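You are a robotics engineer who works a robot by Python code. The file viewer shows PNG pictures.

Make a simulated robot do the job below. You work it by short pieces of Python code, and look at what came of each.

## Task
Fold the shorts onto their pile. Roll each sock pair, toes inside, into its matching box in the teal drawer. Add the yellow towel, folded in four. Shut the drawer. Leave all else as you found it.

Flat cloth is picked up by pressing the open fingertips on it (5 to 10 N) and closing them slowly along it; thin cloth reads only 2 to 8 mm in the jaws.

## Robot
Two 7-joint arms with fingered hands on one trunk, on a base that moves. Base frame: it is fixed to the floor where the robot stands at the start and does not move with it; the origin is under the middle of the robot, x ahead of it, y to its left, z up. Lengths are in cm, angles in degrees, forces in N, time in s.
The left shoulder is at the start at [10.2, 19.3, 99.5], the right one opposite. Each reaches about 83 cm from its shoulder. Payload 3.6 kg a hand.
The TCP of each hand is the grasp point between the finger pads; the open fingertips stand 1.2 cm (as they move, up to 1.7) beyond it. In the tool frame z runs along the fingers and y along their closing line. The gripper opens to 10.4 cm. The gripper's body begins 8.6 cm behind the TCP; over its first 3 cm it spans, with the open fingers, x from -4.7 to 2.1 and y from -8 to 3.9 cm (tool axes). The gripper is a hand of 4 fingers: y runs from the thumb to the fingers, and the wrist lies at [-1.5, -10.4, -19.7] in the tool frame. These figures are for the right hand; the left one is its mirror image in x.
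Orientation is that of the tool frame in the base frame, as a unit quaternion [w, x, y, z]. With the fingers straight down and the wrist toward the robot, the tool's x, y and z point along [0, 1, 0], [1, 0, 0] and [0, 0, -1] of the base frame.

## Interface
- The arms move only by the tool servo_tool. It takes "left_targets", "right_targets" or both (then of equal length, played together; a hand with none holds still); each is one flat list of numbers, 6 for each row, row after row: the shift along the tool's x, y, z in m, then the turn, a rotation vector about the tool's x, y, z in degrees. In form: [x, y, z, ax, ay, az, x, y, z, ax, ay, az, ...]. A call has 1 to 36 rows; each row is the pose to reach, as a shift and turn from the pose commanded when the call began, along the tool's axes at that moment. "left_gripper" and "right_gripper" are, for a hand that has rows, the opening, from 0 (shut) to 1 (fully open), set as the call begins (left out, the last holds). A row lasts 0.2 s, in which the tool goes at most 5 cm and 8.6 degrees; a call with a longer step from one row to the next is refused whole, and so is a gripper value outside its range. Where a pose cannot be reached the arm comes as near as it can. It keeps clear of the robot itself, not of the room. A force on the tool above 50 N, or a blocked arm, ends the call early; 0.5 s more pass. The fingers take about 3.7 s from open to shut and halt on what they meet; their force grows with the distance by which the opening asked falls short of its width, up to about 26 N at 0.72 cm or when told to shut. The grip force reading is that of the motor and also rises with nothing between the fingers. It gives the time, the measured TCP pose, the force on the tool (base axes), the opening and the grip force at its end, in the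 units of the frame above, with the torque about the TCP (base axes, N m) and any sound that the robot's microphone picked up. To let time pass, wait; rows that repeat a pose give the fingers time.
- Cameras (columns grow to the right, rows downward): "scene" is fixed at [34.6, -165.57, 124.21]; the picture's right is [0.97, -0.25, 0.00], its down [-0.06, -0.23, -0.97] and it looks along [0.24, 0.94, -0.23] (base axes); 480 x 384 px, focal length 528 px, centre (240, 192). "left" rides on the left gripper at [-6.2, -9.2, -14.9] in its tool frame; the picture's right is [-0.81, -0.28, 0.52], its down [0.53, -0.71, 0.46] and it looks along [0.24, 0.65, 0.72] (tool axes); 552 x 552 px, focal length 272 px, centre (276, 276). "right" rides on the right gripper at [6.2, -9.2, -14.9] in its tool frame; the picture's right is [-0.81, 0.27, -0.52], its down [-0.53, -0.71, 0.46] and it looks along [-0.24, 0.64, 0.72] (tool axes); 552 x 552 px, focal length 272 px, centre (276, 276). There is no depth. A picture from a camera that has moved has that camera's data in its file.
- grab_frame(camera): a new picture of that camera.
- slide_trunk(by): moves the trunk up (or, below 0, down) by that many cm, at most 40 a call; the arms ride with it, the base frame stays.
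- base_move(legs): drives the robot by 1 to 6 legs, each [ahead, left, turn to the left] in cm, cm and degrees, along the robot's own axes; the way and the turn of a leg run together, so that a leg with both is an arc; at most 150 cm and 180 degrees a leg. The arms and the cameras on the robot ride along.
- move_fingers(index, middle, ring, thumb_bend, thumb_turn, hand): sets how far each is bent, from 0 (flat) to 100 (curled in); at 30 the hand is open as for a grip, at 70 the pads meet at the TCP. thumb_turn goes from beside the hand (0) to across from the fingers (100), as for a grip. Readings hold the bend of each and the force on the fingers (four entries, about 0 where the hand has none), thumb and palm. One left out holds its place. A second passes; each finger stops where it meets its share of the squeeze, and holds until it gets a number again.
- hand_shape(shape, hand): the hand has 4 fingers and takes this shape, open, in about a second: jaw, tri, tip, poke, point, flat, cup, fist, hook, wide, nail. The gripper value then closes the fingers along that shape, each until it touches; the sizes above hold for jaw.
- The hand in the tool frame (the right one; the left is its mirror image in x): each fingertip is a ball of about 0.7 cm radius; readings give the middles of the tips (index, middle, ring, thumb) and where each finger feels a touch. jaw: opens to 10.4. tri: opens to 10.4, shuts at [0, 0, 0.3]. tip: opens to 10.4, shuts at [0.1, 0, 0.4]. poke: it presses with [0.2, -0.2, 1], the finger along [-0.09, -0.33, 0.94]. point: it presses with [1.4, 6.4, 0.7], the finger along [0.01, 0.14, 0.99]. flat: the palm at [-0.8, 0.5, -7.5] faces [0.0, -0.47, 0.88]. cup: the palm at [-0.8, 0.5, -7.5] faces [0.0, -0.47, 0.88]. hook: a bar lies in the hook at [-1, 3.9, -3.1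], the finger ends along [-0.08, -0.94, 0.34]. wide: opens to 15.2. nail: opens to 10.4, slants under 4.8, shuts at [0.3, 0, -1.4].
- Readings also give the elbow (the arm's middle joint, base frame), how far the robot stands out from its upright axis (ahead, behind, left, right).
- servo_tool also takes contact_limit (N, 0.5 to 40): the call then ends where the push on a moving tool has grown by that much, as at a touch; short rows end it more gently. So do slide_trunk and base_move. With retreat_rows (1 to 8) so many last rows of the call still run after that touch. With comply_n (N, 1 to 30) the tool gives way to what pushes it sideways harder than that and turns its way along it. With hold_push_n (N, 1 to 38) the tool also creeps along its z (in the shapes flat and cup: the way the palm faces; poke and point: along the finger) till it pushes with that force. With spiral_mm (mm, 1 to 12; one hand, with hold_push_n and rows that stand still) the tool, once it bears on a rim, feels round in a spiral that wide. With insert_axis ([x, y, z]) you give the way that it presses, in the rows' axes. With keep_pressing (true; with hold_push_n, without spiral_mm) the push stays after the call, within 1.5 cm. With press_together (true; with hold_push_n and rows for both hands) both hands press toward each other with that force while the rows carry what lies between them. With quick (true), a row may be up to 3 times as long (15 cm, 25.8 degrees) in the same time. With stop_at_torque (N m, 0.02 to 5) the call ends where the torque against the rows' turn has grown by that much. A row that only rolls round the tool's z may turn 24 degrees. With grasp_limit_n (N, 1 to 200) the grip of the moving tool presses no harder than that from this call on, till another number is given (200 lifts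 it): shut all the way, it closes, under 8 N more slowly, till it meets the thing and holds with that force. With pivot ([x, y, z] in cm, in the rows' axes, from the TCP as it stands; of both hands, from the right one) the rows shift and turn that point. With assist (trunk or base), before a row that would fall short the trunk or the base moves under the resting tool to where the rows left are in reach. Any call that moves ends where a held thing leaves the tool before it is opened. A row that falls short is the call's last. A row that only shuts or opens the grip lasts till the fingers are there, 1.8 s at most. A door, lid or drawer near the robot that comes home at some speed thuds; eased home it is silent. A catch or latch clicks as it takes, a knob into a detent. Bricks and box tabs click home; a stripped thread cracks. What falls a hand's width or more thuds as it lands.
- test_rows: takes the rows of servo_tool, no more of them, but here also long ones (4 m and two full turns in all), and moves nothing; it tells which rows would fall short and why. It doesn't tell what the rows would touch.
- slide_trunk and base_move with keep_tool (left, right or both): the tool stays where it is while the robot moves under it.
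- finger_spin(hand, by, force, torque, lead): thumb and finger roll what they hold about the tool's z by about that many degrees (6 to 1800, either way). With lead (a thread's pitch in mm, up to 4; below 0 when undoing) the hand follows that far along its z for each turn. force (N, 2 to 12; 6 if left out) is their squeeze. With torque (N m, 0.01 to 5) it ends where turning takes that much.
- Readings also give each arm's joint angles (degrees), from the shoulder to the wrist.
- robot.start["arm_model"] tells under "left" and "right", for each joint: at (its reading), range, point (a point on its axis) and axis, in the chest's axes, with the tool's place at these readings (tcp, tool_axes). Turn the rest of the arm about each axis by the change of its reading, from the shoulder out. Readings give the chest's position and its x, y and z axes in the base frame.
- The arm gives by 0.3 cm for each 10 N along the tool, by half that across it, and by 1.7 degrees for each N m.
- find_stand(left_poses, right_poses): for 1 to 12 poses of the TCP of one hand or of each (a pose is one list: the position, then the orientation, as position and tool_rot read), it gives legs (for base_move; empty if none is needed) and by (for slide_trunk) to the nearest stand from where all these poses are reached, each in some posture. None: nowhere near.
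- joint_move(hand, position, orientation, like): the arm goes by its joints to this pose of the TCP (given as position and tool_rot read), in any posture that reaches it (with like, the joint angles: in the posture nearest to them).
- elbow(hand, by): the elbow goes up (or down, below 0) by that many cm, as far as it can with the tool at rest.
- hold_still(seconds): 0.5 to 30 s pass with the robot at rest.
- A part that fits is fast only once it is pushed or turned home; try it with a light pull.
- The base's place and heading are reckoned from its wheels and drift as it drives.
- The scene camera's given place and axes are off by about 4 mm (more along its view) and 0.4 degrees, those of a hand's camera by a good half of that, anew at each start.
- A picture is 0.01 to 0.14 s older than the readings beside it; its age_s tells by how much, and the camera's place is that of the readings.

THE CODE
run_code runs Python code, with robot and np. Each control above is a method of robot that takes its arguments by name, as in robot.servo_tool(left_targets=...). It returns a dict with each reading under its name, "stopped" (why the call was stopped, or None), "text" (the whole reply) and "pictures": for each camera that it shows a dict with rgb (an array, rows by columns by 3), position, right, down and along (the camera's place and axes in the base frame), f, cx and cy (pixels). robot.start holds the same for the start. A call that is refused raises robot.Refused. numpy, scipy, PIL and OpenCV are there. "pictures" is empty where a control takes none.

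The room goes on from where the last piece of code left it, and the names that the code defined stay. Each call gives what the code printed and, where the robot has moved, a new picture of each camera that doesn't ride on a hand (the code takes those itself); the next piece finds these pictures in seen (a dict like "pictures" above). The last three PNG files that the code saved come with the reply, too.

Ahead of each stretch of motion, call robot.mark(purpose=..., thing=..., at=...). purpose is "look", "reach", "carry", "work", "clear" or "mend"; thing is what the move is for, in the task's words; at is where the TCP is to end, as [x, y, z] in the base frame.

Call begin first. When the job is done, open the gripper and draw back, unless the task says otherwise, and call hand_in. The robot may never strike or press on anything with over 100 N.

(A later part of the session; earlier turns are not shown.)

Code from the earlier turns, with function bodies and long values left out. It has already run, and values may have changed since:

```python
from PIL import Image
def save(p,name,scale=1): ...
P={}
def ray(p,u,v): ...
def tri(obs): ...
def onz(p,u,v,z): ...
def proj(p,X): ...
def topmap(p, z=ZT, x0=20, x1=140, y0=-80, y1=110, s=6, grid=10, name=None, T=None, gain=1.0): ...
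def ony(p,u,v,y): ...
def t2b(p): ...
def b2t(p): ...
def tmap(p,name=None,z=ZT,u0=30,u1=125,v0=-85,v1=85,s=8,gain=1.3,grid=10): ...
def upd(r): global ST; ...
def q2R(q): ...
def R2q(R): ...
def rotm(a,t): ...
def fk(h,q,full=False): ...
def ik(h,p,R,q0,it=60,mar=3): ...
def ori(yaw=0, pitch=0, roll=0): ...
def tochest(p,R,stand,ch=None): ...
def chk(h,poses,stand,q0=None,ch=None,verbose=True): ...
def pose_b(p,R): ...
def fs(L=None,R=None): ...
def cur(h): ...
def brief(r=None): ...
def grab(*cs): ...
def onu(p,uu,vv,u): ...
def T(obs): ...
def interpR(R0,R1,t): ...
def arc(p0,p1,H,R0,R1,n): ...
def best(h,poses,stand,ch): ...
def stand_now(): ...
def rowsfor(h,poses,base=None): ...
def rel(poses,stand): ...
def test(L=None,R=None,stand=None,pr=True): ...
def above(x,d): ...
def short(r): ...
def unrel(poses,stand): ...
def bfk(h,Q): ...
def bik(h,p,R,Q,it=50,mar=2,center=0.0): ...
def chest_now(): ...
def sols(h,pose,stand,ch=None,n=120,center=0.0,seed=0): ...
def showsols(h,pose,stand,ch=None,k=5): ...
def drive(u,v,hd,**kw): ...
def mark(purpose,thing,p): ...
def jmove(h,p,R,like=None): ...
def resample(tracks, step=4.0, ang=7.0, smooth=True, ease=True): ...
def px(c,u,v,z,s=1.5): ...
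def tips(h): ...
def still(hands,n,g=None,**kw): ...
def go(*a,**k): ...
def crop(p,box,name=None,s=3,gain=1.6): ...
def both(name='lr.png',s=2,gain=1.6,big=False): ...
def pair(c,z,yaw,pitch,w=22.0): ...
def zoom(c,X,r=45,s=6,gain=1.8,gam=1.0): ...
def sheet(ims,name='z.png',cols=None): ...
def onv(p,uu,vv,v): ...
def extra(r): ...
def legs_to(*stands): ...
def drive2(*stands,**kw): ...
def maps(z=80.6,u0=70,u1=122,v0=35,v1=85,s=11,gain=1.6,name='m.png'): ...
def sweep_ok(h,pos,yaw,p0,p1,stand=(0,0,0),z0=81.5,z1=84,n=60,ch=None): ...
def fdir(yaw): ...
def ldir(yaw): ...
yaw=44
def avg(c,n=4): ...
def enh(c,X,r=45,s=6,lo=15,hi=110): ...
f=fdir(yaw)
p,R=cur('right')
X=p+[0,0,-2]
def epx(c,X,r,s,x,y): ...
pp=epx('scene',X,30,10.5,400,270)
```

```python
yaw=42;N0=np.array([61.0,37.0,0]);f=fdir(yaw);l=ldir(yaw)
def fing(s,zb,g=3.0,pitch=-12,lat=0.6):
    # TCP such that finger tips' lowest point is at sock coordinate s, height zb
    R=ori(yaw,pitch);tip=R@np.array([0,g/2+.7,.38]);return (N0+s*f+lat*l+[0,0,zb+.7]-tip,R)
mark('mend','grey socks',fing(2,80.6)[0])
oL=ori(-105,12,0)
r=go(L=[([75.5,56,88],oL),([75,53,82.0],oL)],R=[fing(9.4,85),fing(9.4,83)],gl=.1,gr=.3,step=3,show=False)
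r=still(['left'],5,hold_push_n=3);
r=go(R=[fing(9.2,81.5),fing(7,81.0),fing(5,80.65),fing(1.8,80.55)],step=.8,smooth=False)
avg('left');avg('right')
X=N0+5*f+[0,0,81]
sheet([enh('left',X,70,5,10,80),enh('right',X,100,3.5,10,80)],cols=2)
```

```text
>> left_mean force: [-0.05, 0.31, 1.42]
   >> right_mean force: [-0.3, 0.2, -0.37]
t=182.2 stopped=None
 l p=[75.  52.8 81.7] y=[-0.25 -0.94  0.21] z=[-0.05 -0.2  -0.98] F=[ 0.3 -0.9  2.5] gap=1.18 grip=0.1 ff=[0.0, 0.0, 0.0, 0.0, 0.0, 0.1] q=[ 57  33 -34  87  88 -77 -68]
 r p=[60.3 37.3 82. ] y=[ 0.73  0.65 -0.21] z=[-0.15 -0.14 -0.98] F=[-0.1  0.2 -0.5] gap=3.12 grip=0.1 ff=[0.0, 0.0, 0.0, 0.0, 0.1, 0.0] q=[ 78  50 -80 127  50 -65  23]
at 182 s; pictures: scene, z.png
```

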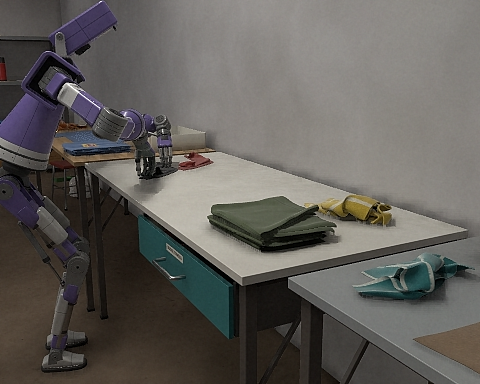

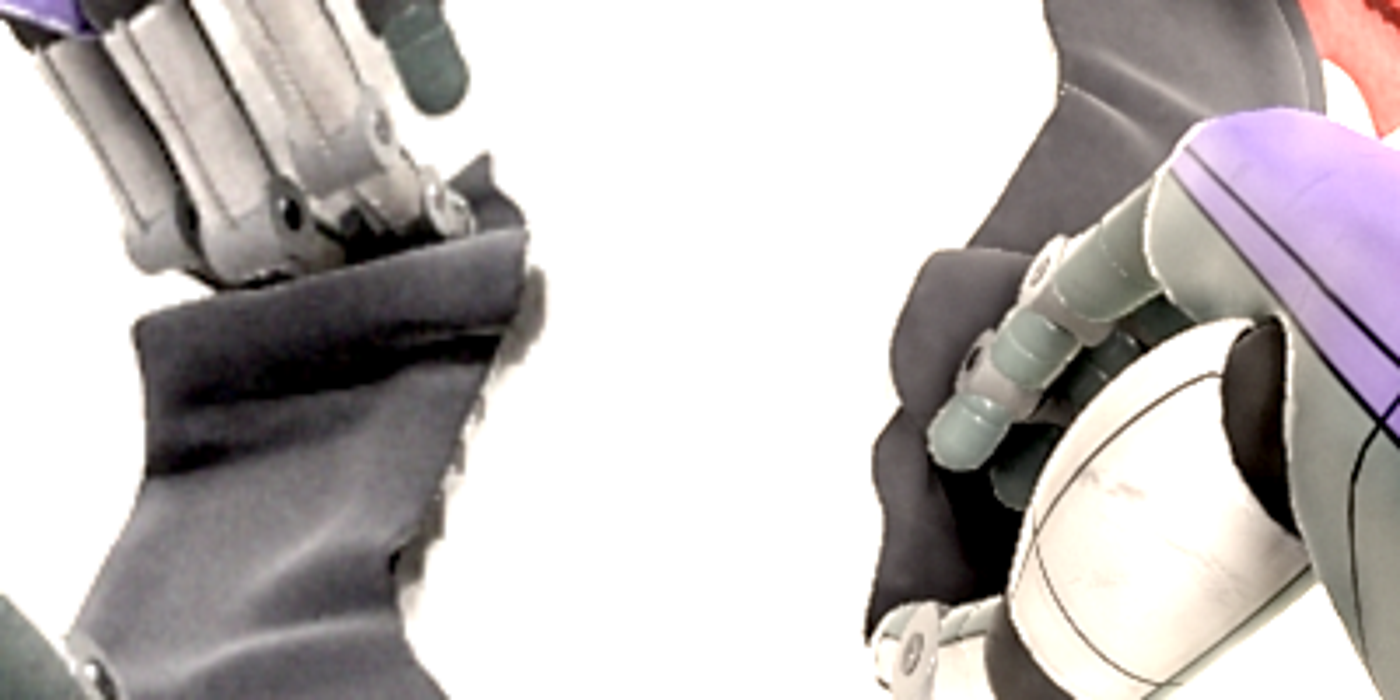

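```python
p,R=cur('right')
r=go(R=[(p+[0,0,3.5],R),(N0+4.8*f+0.6*l+[0,0,87],ori(yaw))],gr=.62,step=2.5)
avg('left');avg('right');avg('scene')
sheet([enh('left',X,70,4.5,10,80),enh('right',X,90,3.5,10,80),enh('scene',X,25,12,15,110)],cols=3)
maps(z=80.8,u0=50,u1=85,v0=25,v1=60,gain=2.4,s=16)
```

```text
t=183.7 stopped=None
 l p=[75.  52.8 81.7] y=[-0.25 -0.95  0.21] z=[-0.05 -0.2  -0.98] F=[ 0.2 -0.1  3.4] gap=0.95 grip=0.1 ff=[0.0, 0.0, 0.0, 0.0, 0.0, 0.0] q=[ 57  33 -34  87  88 -77 -68]
 r p=[64.2 40.6 87. ] y=[0.74 0.67 0.  ] z=[-0.    0.01 -1.  ] F=[-0.3  0.5 -0.4] gap=6.38 grip=0.0 ff=[0.1, 0.0, 0.0, 0.0, 0.0, 0.0] q=[ 80  50 -76 129  50 -58  24]
at 184 s; pictures: scene, z.png, m.png
```

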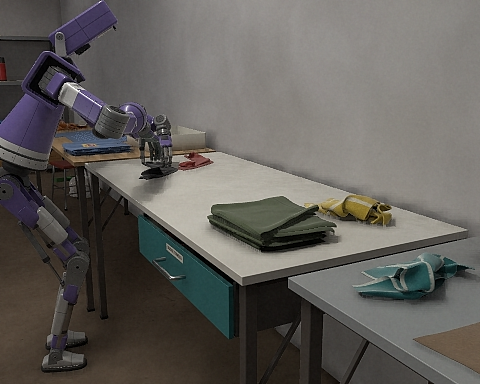

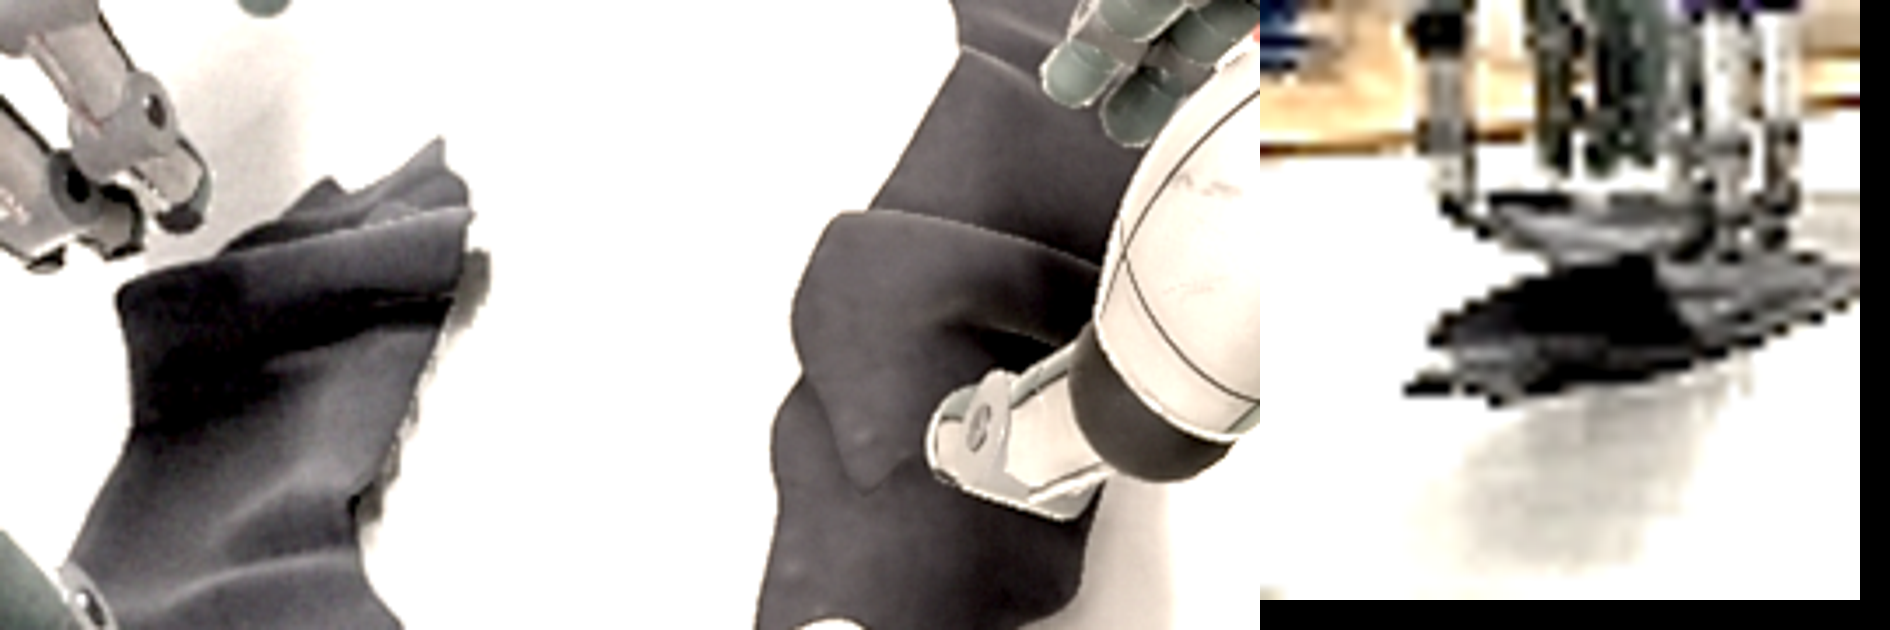

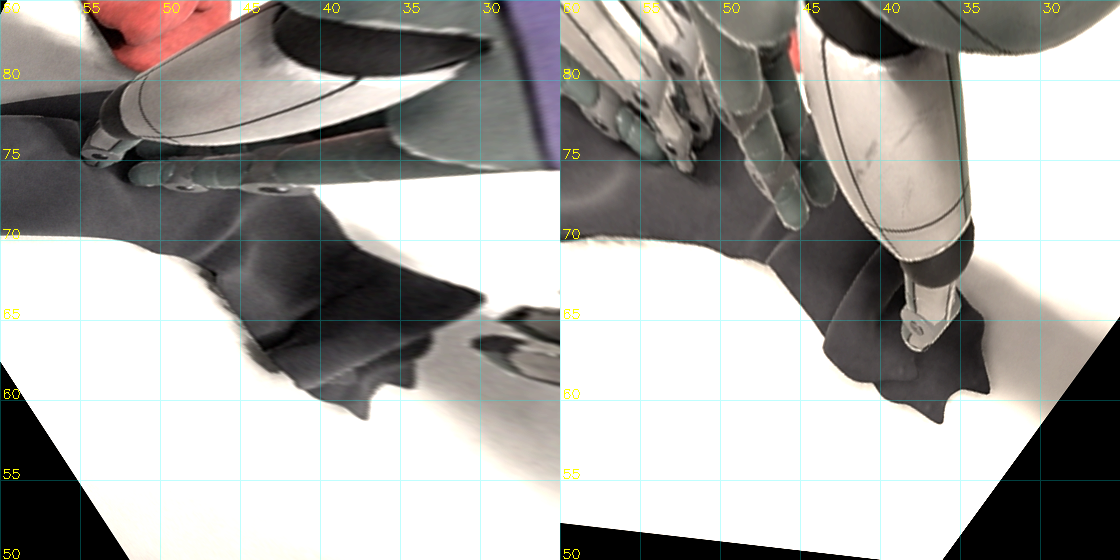

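```python
N0=np.array([60.8,36.5,0]);c=N0+5.2*f+0.7*l
mark('work','grey socks',c+[0,0,81.4])
pl,Rl=cur('left')
r=go(L=[(pl+[0,1,4],Rl),([72,66,95],ori(-85,0,0))],R=[(c+[0,0,85.5],ori(yaw)),(c+[0,0,82.0],ori(yaw))],gr=.64,step=3,show=False)
r=still(['right'],5,hold_push_n=7);print(tips('right'))
r=still(['right'],13,g=0,hold_push_n=7,grasp_limit_n=22);brief();print(tips('right'))
p,R=cur('right')
r=go(R=[(p+[0,0,1],R),(p+[0,0,9],R)],step=2)
avg('left');avg('right');avg('scene')
X=p+[0,0,5]
sheet([enh('left',X,70,4.5,10,80),enh('right',X,90,3.5,10,80),enh('scene',X,25,12,15,110)],cols=3)
```

```text
>> left_mean force: [0.07, -0.24, 0.06]
   >> right_mean force: [-0.84, -0.22, 3.92]
[[66.8 43.6 81. ]
 [68.  42.3 81.1]
 [69.3 41.2 81.3]
 [61.2 37.8 81.1]]
   >> left_mean force: [0.1, -0.27, 0.02]
   >> right_mean force: [-0.64, 0.45, 6.87]
t=193.2 stopped=None
 l p=[72.  66.  94.8] y=[ 0.08 -1.    0.  ] z=[-0. -0. -1.] F=[ 0.1 -0.3 -0.1] gap=1.10 grip=0.0 ff=[0.1, 0.0, 0.1, 0.0, 0.0, 0.0] q=[ 51  60 -18 118  92 -80 -35]
 r p=[64.3 40.6 81.4] y=[0.74 0.67 0.01] z=[ 0.01  0.   -1.  ] F=[-1.1  0.6  8.2] gap=0.00 grip=22.0 ff=[0.0, 0.0, 0.1, 0.0, 0.1, 0.0] q=[ 74  48 -79 123  42 -52  23]
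[[64.3 41.4 81. ]
 [65.6 40.2 81. ]
 [66.2 38.5 81.3]
 [63.4 39.8 81.1]]
t=194.8 stopped=None
 l p=[72.1 66.  94.8] y=[ 0.08 -1.    0.  ] z=[-0. -0. -1.] F=[ 0.1 -0.2 -0.1] gap=1.10 grip=0.0 ff=[0.0, 0.0, 0.1, 0.0, 0.1, 0.0] q=[ 51  60 -18 118  92 -80 -35]
 r p=[64.2 40.5 90. ] y=[ 0.74  0.67 -0.  ] z=[ 0. -0. -1.] F=[-0.1  0.3 -0.9] gap=0.00 grip=21.9 ff=[0.0, 0.0, 0.0, 0.0, 0.0, 0.0] q=[ 82  50 -73 131  53 -63  25]
at 195 s; pictures: scene, z.png
```

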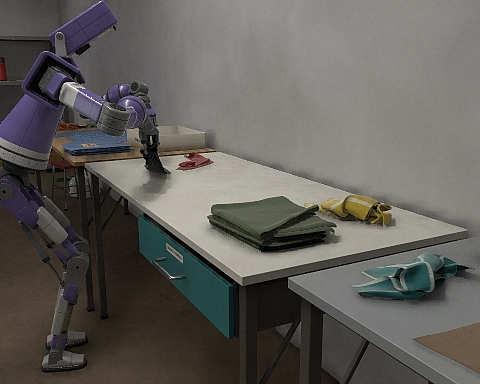

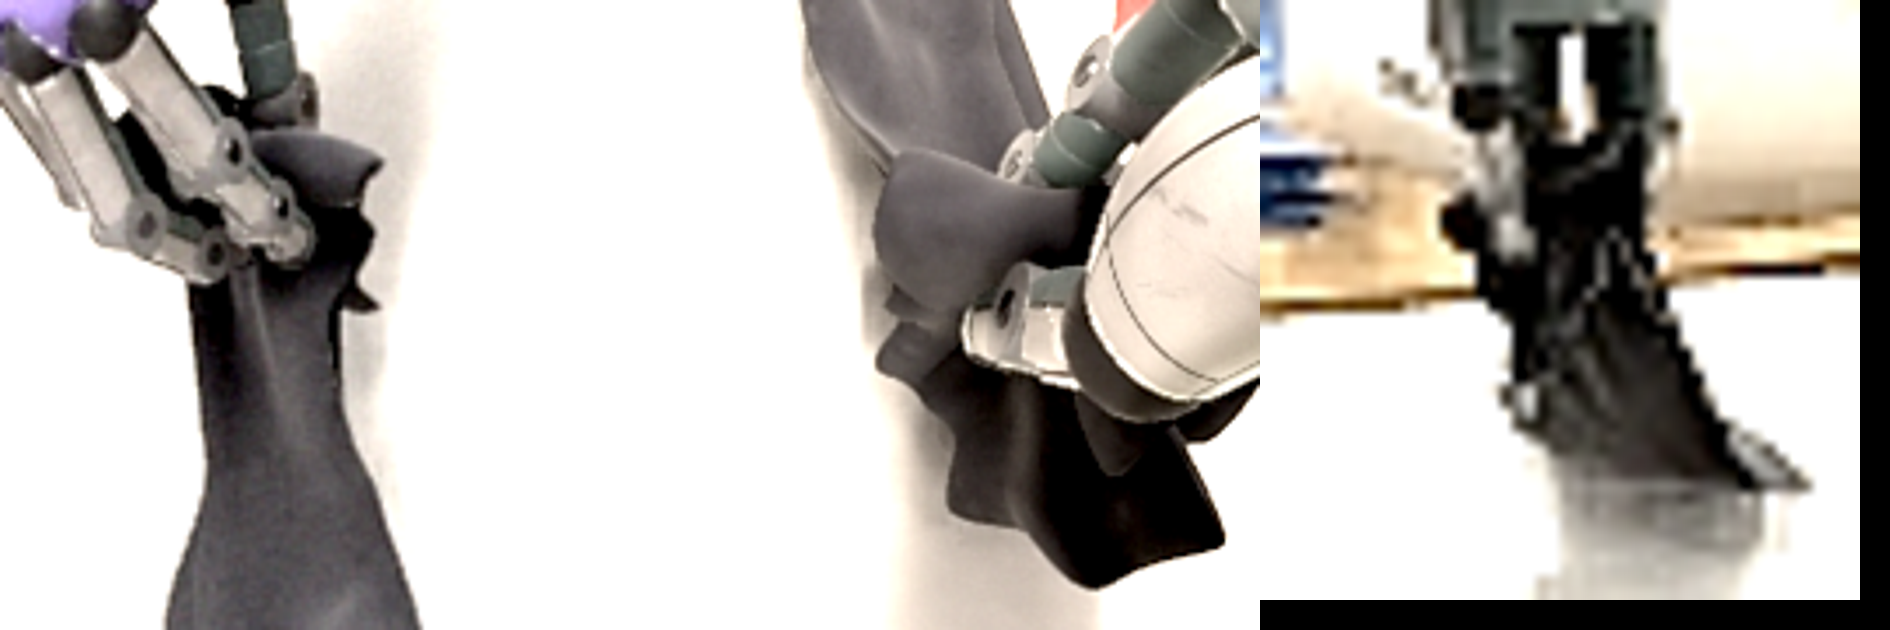

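```python
way=[([66,38,100],ori(52,5,-5)),([67,28,110],ori(65,12,-12)),([64,17,114],ori(73,15,-15))]
down=[([63,19,108],ori(73,15,-15)),([66,30,97],ori(78,10,-10)),([70,43,86],ori(92,0,0)),([70,40,83],ori(95,38,0))]
print(short(test(None,way+down,pr=False)))
r=go(R=way,step=3)
avg('left');avg('right');avg('scene')
X=np.array([64,17,98])
sheet([enh('left',X,130,2.5,10,90),enh('right',X,130,2.5,10,90),enh('scene',X,65,5,15,110)],cols=3)
```

```text
every row is in reach
t=198.1 stopped=None
 l p=[72.1 66.  94.8] y=[ 0.08 -1.    0.  ] z=[-0. -0. -1.] F=[ 0.1 -0.4 -0.1] gap=1.10 grip=0.0 ff=[0.1, 0.1, 0.0, 0.0, 0.0, 0.0] q=[ 51  60 -18 118  92 -80 -35]
 r p=[ 63.9  17.  114. ] y=[0.22 0.94 0.26] z=[ 0.32  0.18 -0.93] F=[ 0.   0.1 -0.6] gap=0.00 grip=21.8 ff=[0.1, 0.0, 0.0, 0.0, 0.0, 0.0] q=[ 96  78 -46 101 132 -78 -66]
at 198 s; pictures: scene, z.png
```

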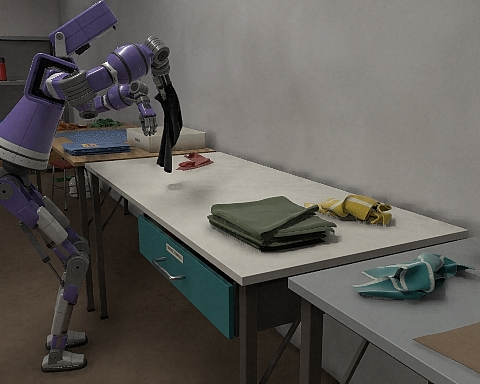

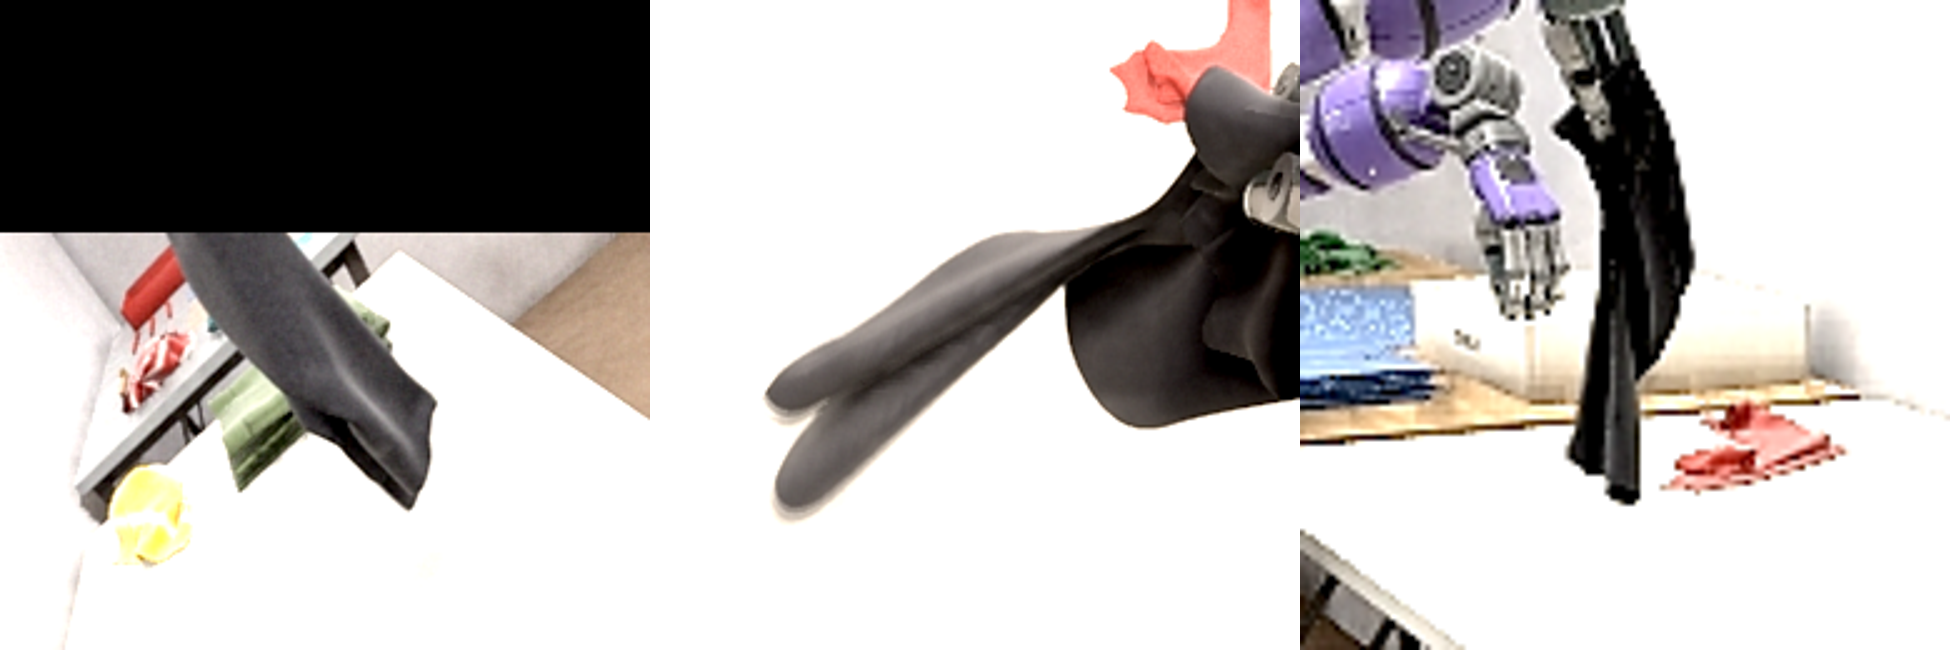

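```python
crop(P['left'],(250,0,450,200),'l.png',s=5,gain=2.4)
crop(P['right'],(20,260,330,480),'r.png',s=4,gain=2.4)
sheet([enh('scene',X,55,9,10,70)])
```

```text
at 198 s; pictures: l.png, r.png, z.png
```

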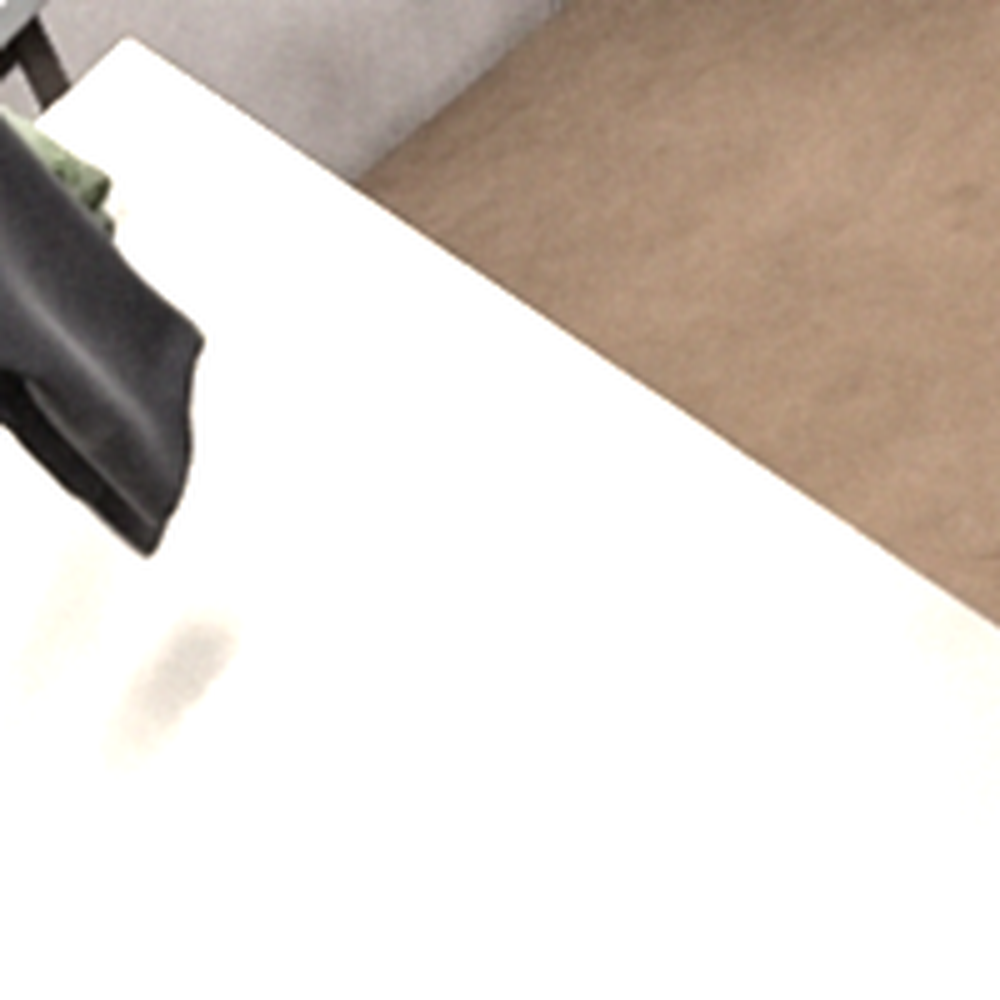

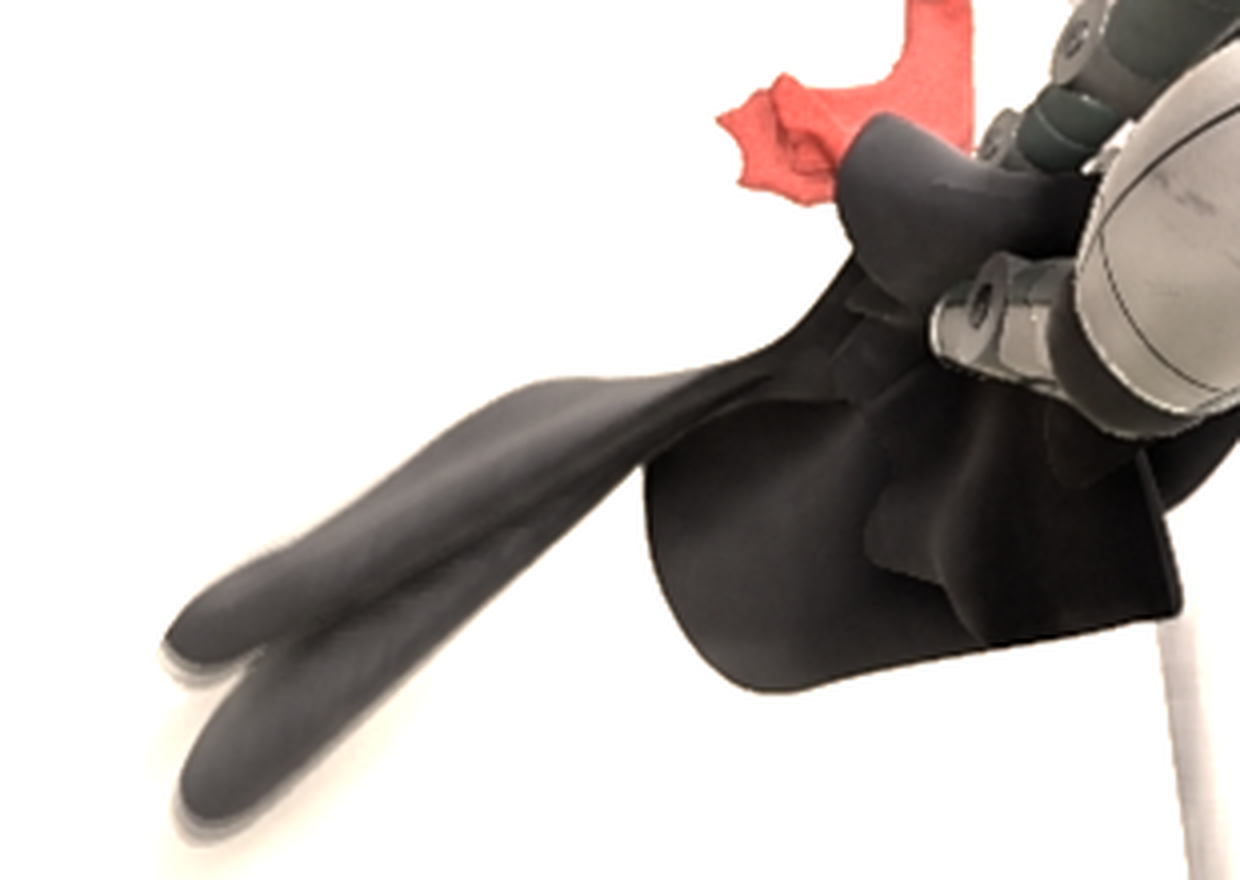

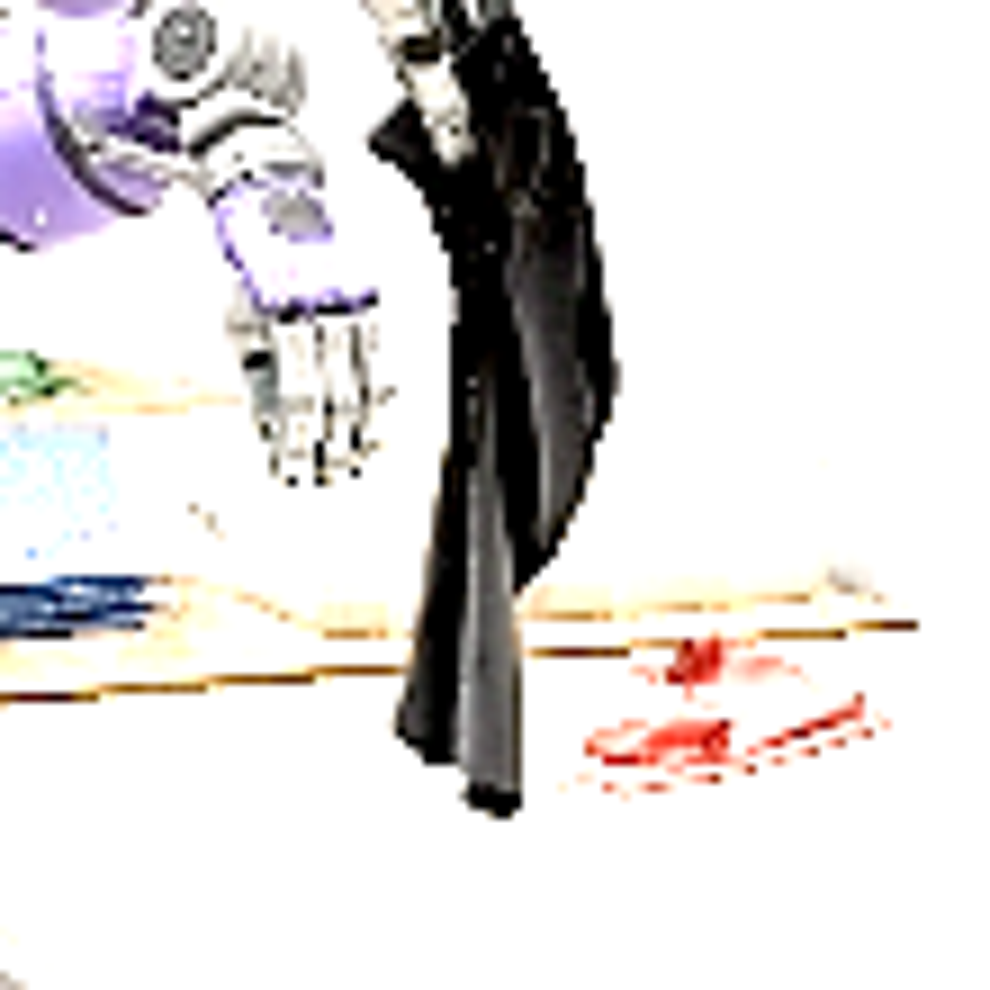

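```python
down=[([64.2,19,109.5],ori(73,15,-15)),([65.5,25,104.5],ori(74,12,-14)),([67.5,34,97],ori(78,8,-10)),([70,44,88],ori(88,0,-3)),([70.3,46,85],ori(92,0,0))]
r=go(R=down,step=2.5)
avg('left');avg('right');avg('scene')
X=np.array([66,32,82])
sheet([enh('left',X,130,2.5,10,90),enh('right',X,130,2.5,10,90),enh('scene',X,40,8,15,110)],cols=3)
maps(z=80.8,u0=45,u1=85,v0=10,v1=60,gain=2.4,s=12)
```

```text
t=205.2 stopped=None
 l p=[72.1 66.  94.8] y=[ 0.08 -1.    0.  ] z=[-0. -0. -1.] F=[-0.  -0.2 -0.1] gap=1.10 grip=0.1 ff=[0.0, 0.0, 0.0, 0.0, 0.0, 0.0] q=[ 51  60 -18 118  92 -80 -35]
 r p=[70.2 45.9 84.8] y=[-0.04  1.   -0.01] z=[-0.   -0.01 -1.  ] F=[-0.1  0.2 -0.5] gap=0.00 grip=21.9 ff=[0.0, 0.0, 0.0, 0.0, 0.0, 0.1] q=[ 87  28 -76  92  92 -65 -50]
at 205 s; pictures: scene, z.png, m.png
```

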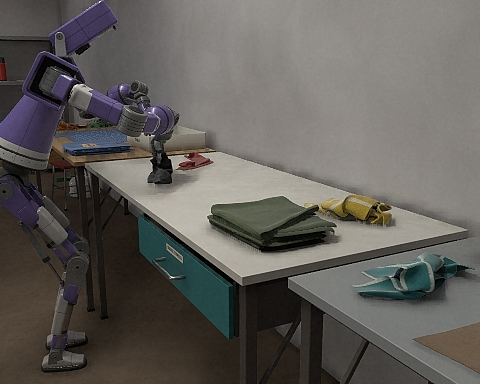

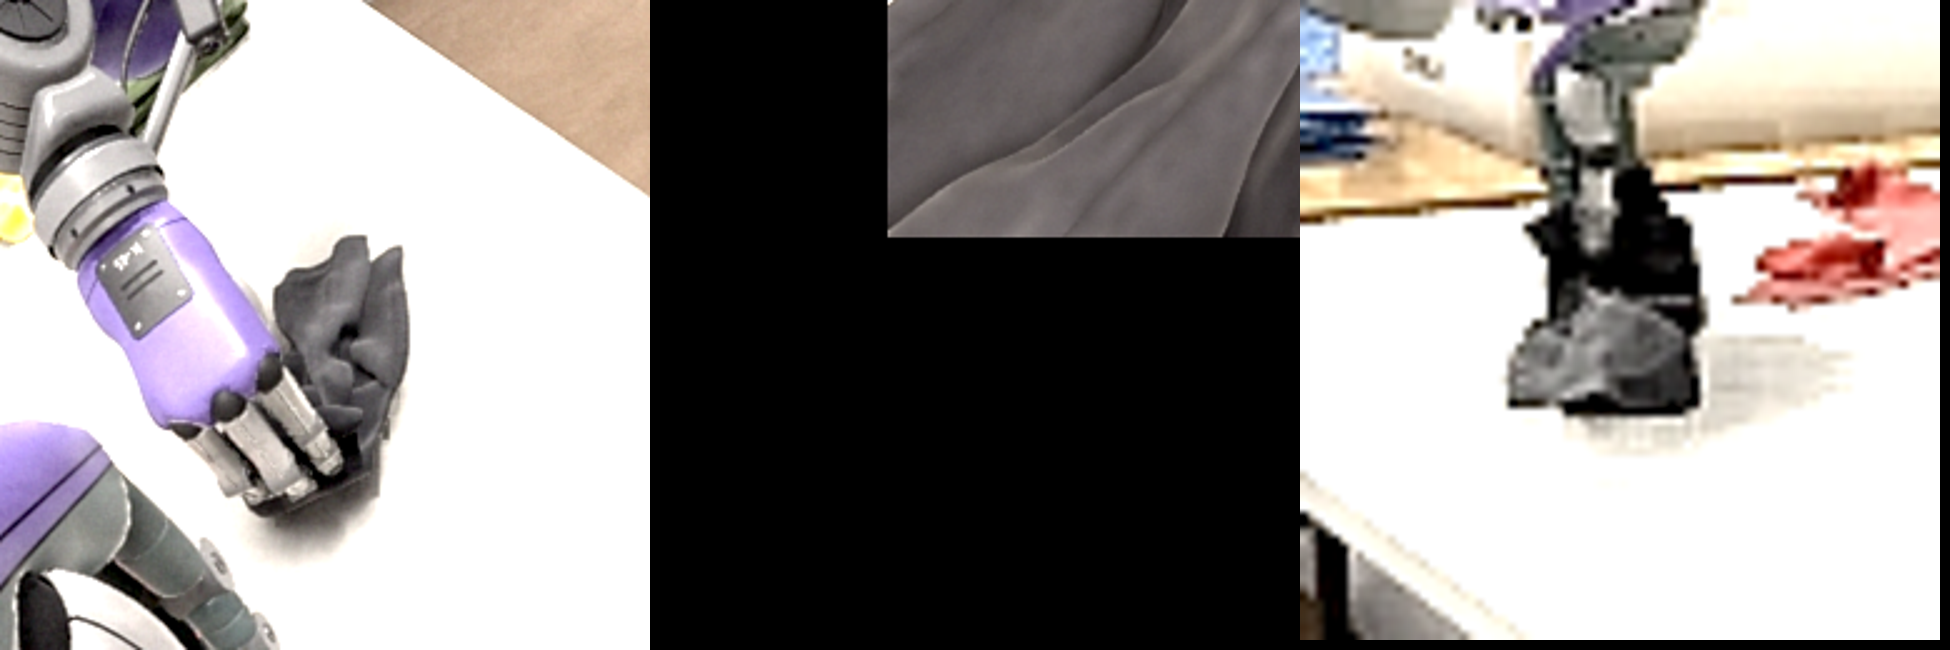

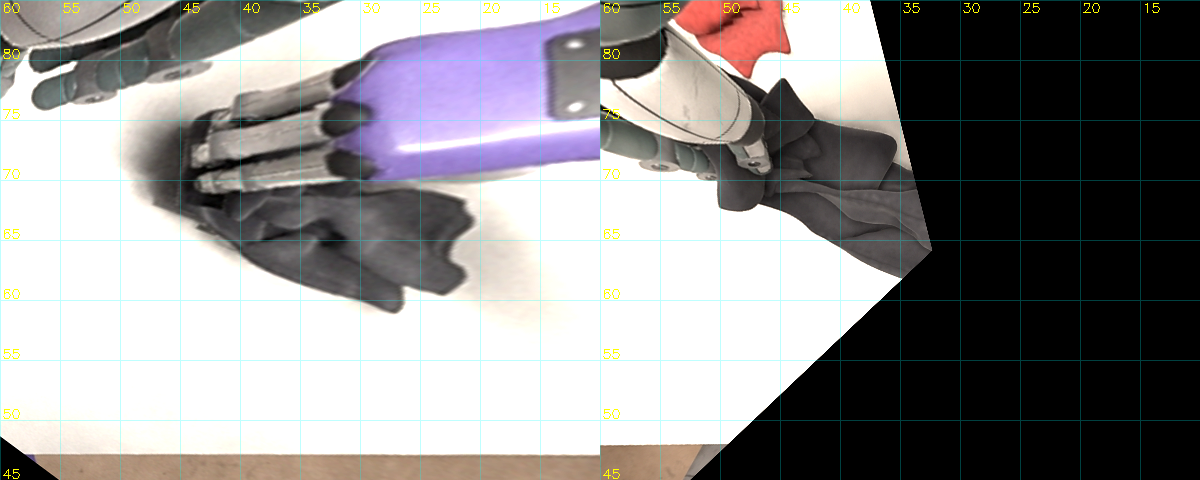

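```python
sheet([enh('left',[65,32,82],70,7,10,80),enh('scene',[67,35,83],30,14,15,100)])
crop(P['right'],(130,230,552,552),'r.png',s=3,gain=2.6)
```

```text
at 205 s; pictures: z.png, r.png
```

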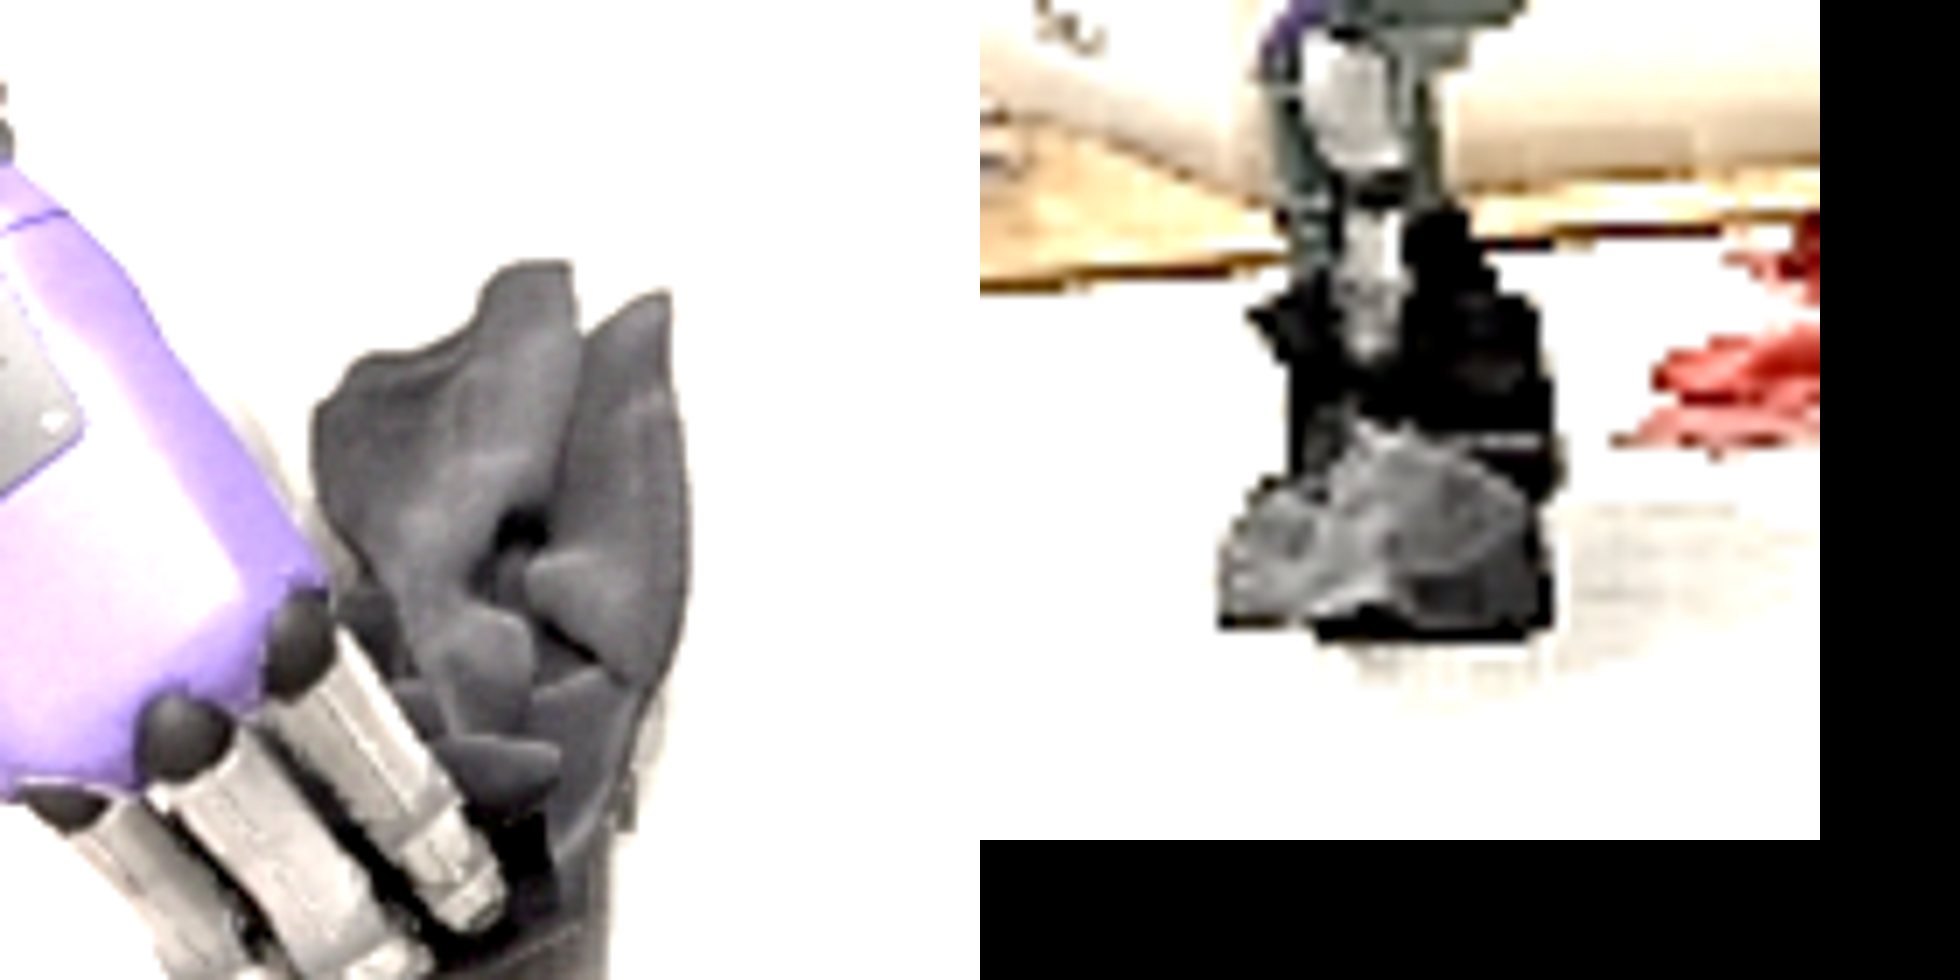

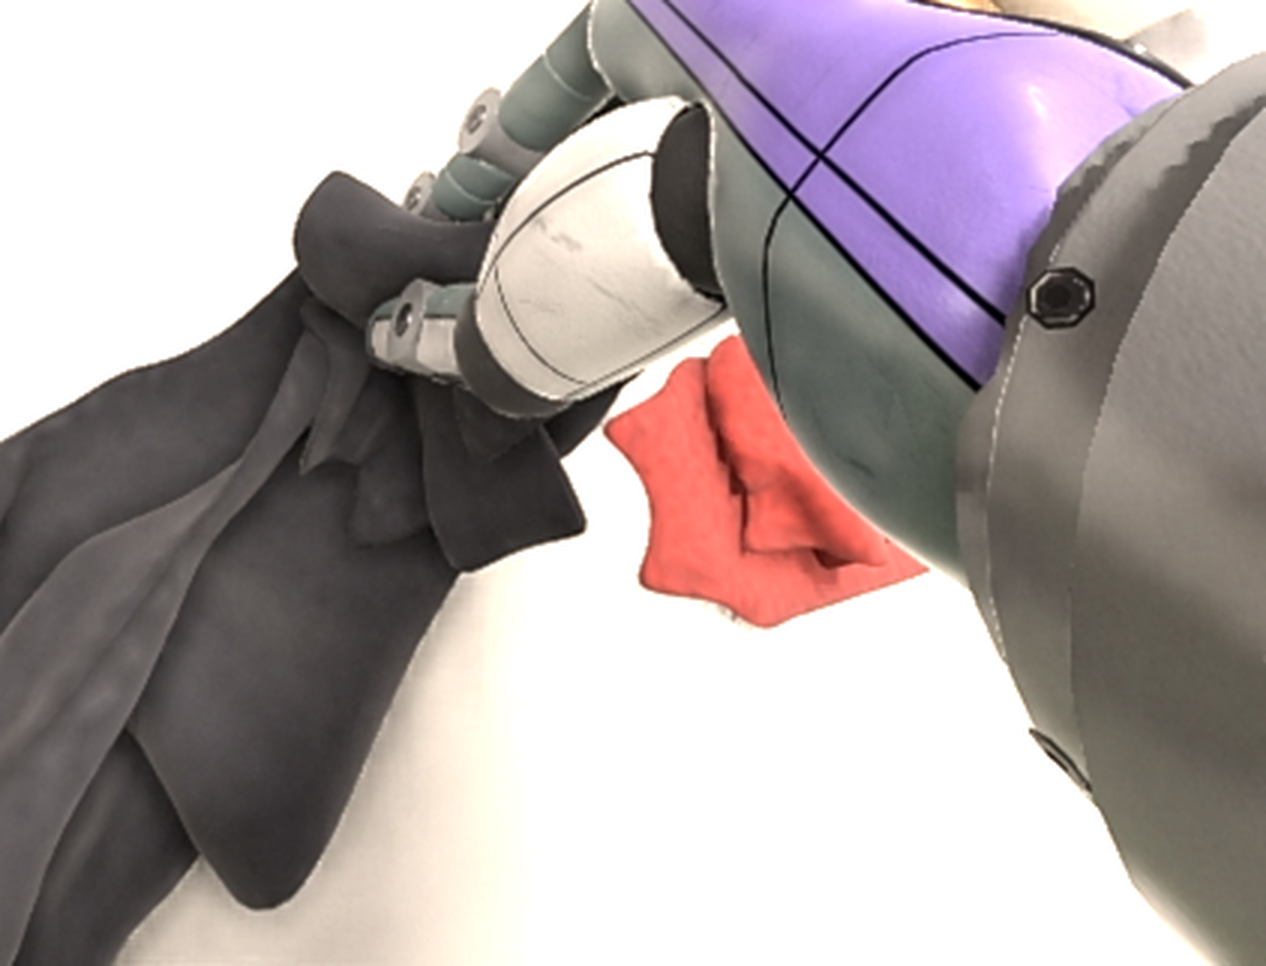

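```python
yaw=80  # fingers point away from the tail
f=-fdir(yaw)
p,R=cur('right')
p0=p+[0,0,0]-1.0*f
r=go(R=[(p0+[0,0,-.6],ori(84,5)),(p0+1.2*f+[0,0,-1.2],ori(yaw,22)),(p0+2.8*f+[0,0,-2.0],ori(yaw,40))],step=1,ang=6)
avg('left');avg('right');avg('scene')
X=cur('right')[0]
sheet([enh('left',X,60,5,10,80),enh('right',X,100,3,10,80),enh('scene',X,25,12,15,110)],cols=3)
```

```text
t=208.4 stopped=None
 l p=[72.1 66.  94.8] y=[ 0.08 -1.    0.  ] z=[-0. -0. -1.] F=[-0.4 -0.2 -0.1] gap=1.10 grip=0.0 ff=[0.1, 0.0, 0.0, 0.0, 0.1, 0.1] q=[ 51  60 -18 118  92 -80 -35]
 r p=[69.9 44.  82.9] y=[0.13 0.75 0.65] z=[ 0.12  0.64 -0.76] F=[-0.1  0.4  0.2] gap=0.00 grip=22.0 ff=[0.0, 0.0, 0.0, 0.1, 0.0, 0.0] q=[ 58  34 -52  83 126 -57 -91]
at 208 s; pictures: scene, z.png
```

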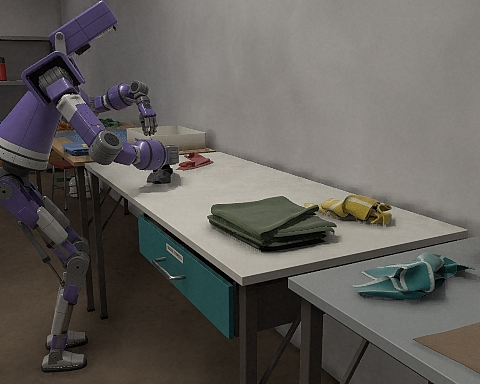

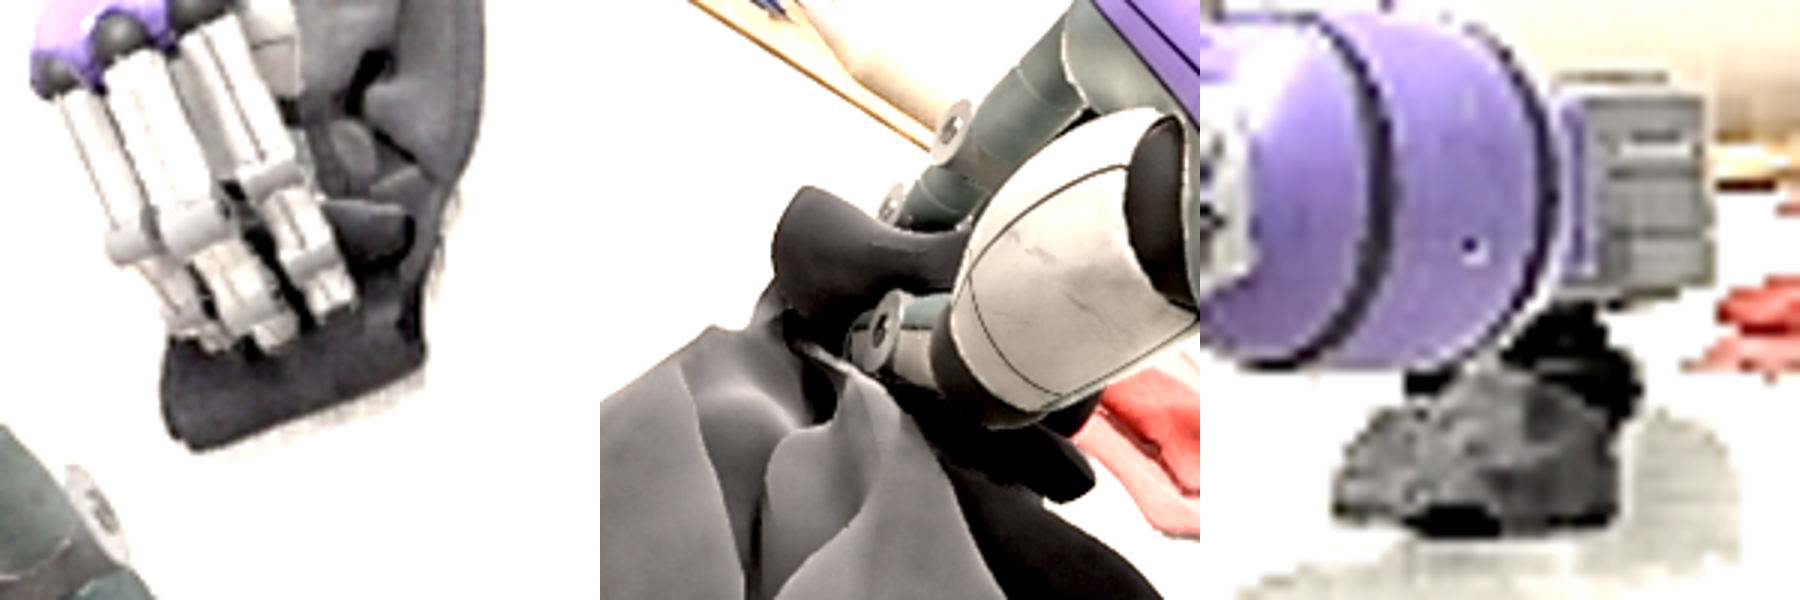

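```python
mark('mend','grey socks',[70,46,85])
way=[([70,44.5,87],ori(82,15)),([69,37,99],ori(70,8,-8)),([68,25,114.5],ori(45,12,-12))]
r=go(R=way,step=3)
avg('left');avg('right');avg('scene')
X=np.array([68,25,98])
crop(P['left'],(120,0,400,220),'l.png',s=4,gain=2.4)
crop(P['right'],(20,240,360,520),'r.png',s=3,gain=2.4)
sheet([enh('scene',X,55,7,10,70)])
```

```text
t=212.1 stopped=None
 l p=[72.1 66.  94.8] y=[ 0.08 -1.    0.  ] z=[-0. -0. -1.] F=[0.  0.2 0.2] gap=1.10 grip=0.2 ff=[0.0, 0.0, 0.1, 0.0, 0.0, 0.0] q=[ 51  60 -18 118  92 -80 -35]
 r p=[ 68.1  25.2 114.6] y=[0.66 0.72 0.2 ] z=[ 0.29  0.   -0.96] F=[-0.   0.4 -0.8] gap=0.00 grip=22.1 ff=[0.1, 0.1, 0.0, 0.0, 0.0, 0.0] q=[106  71 -52 120  99 -66 -12]
at 212 s; pictures: scene, l.png, r.png, z.png
```

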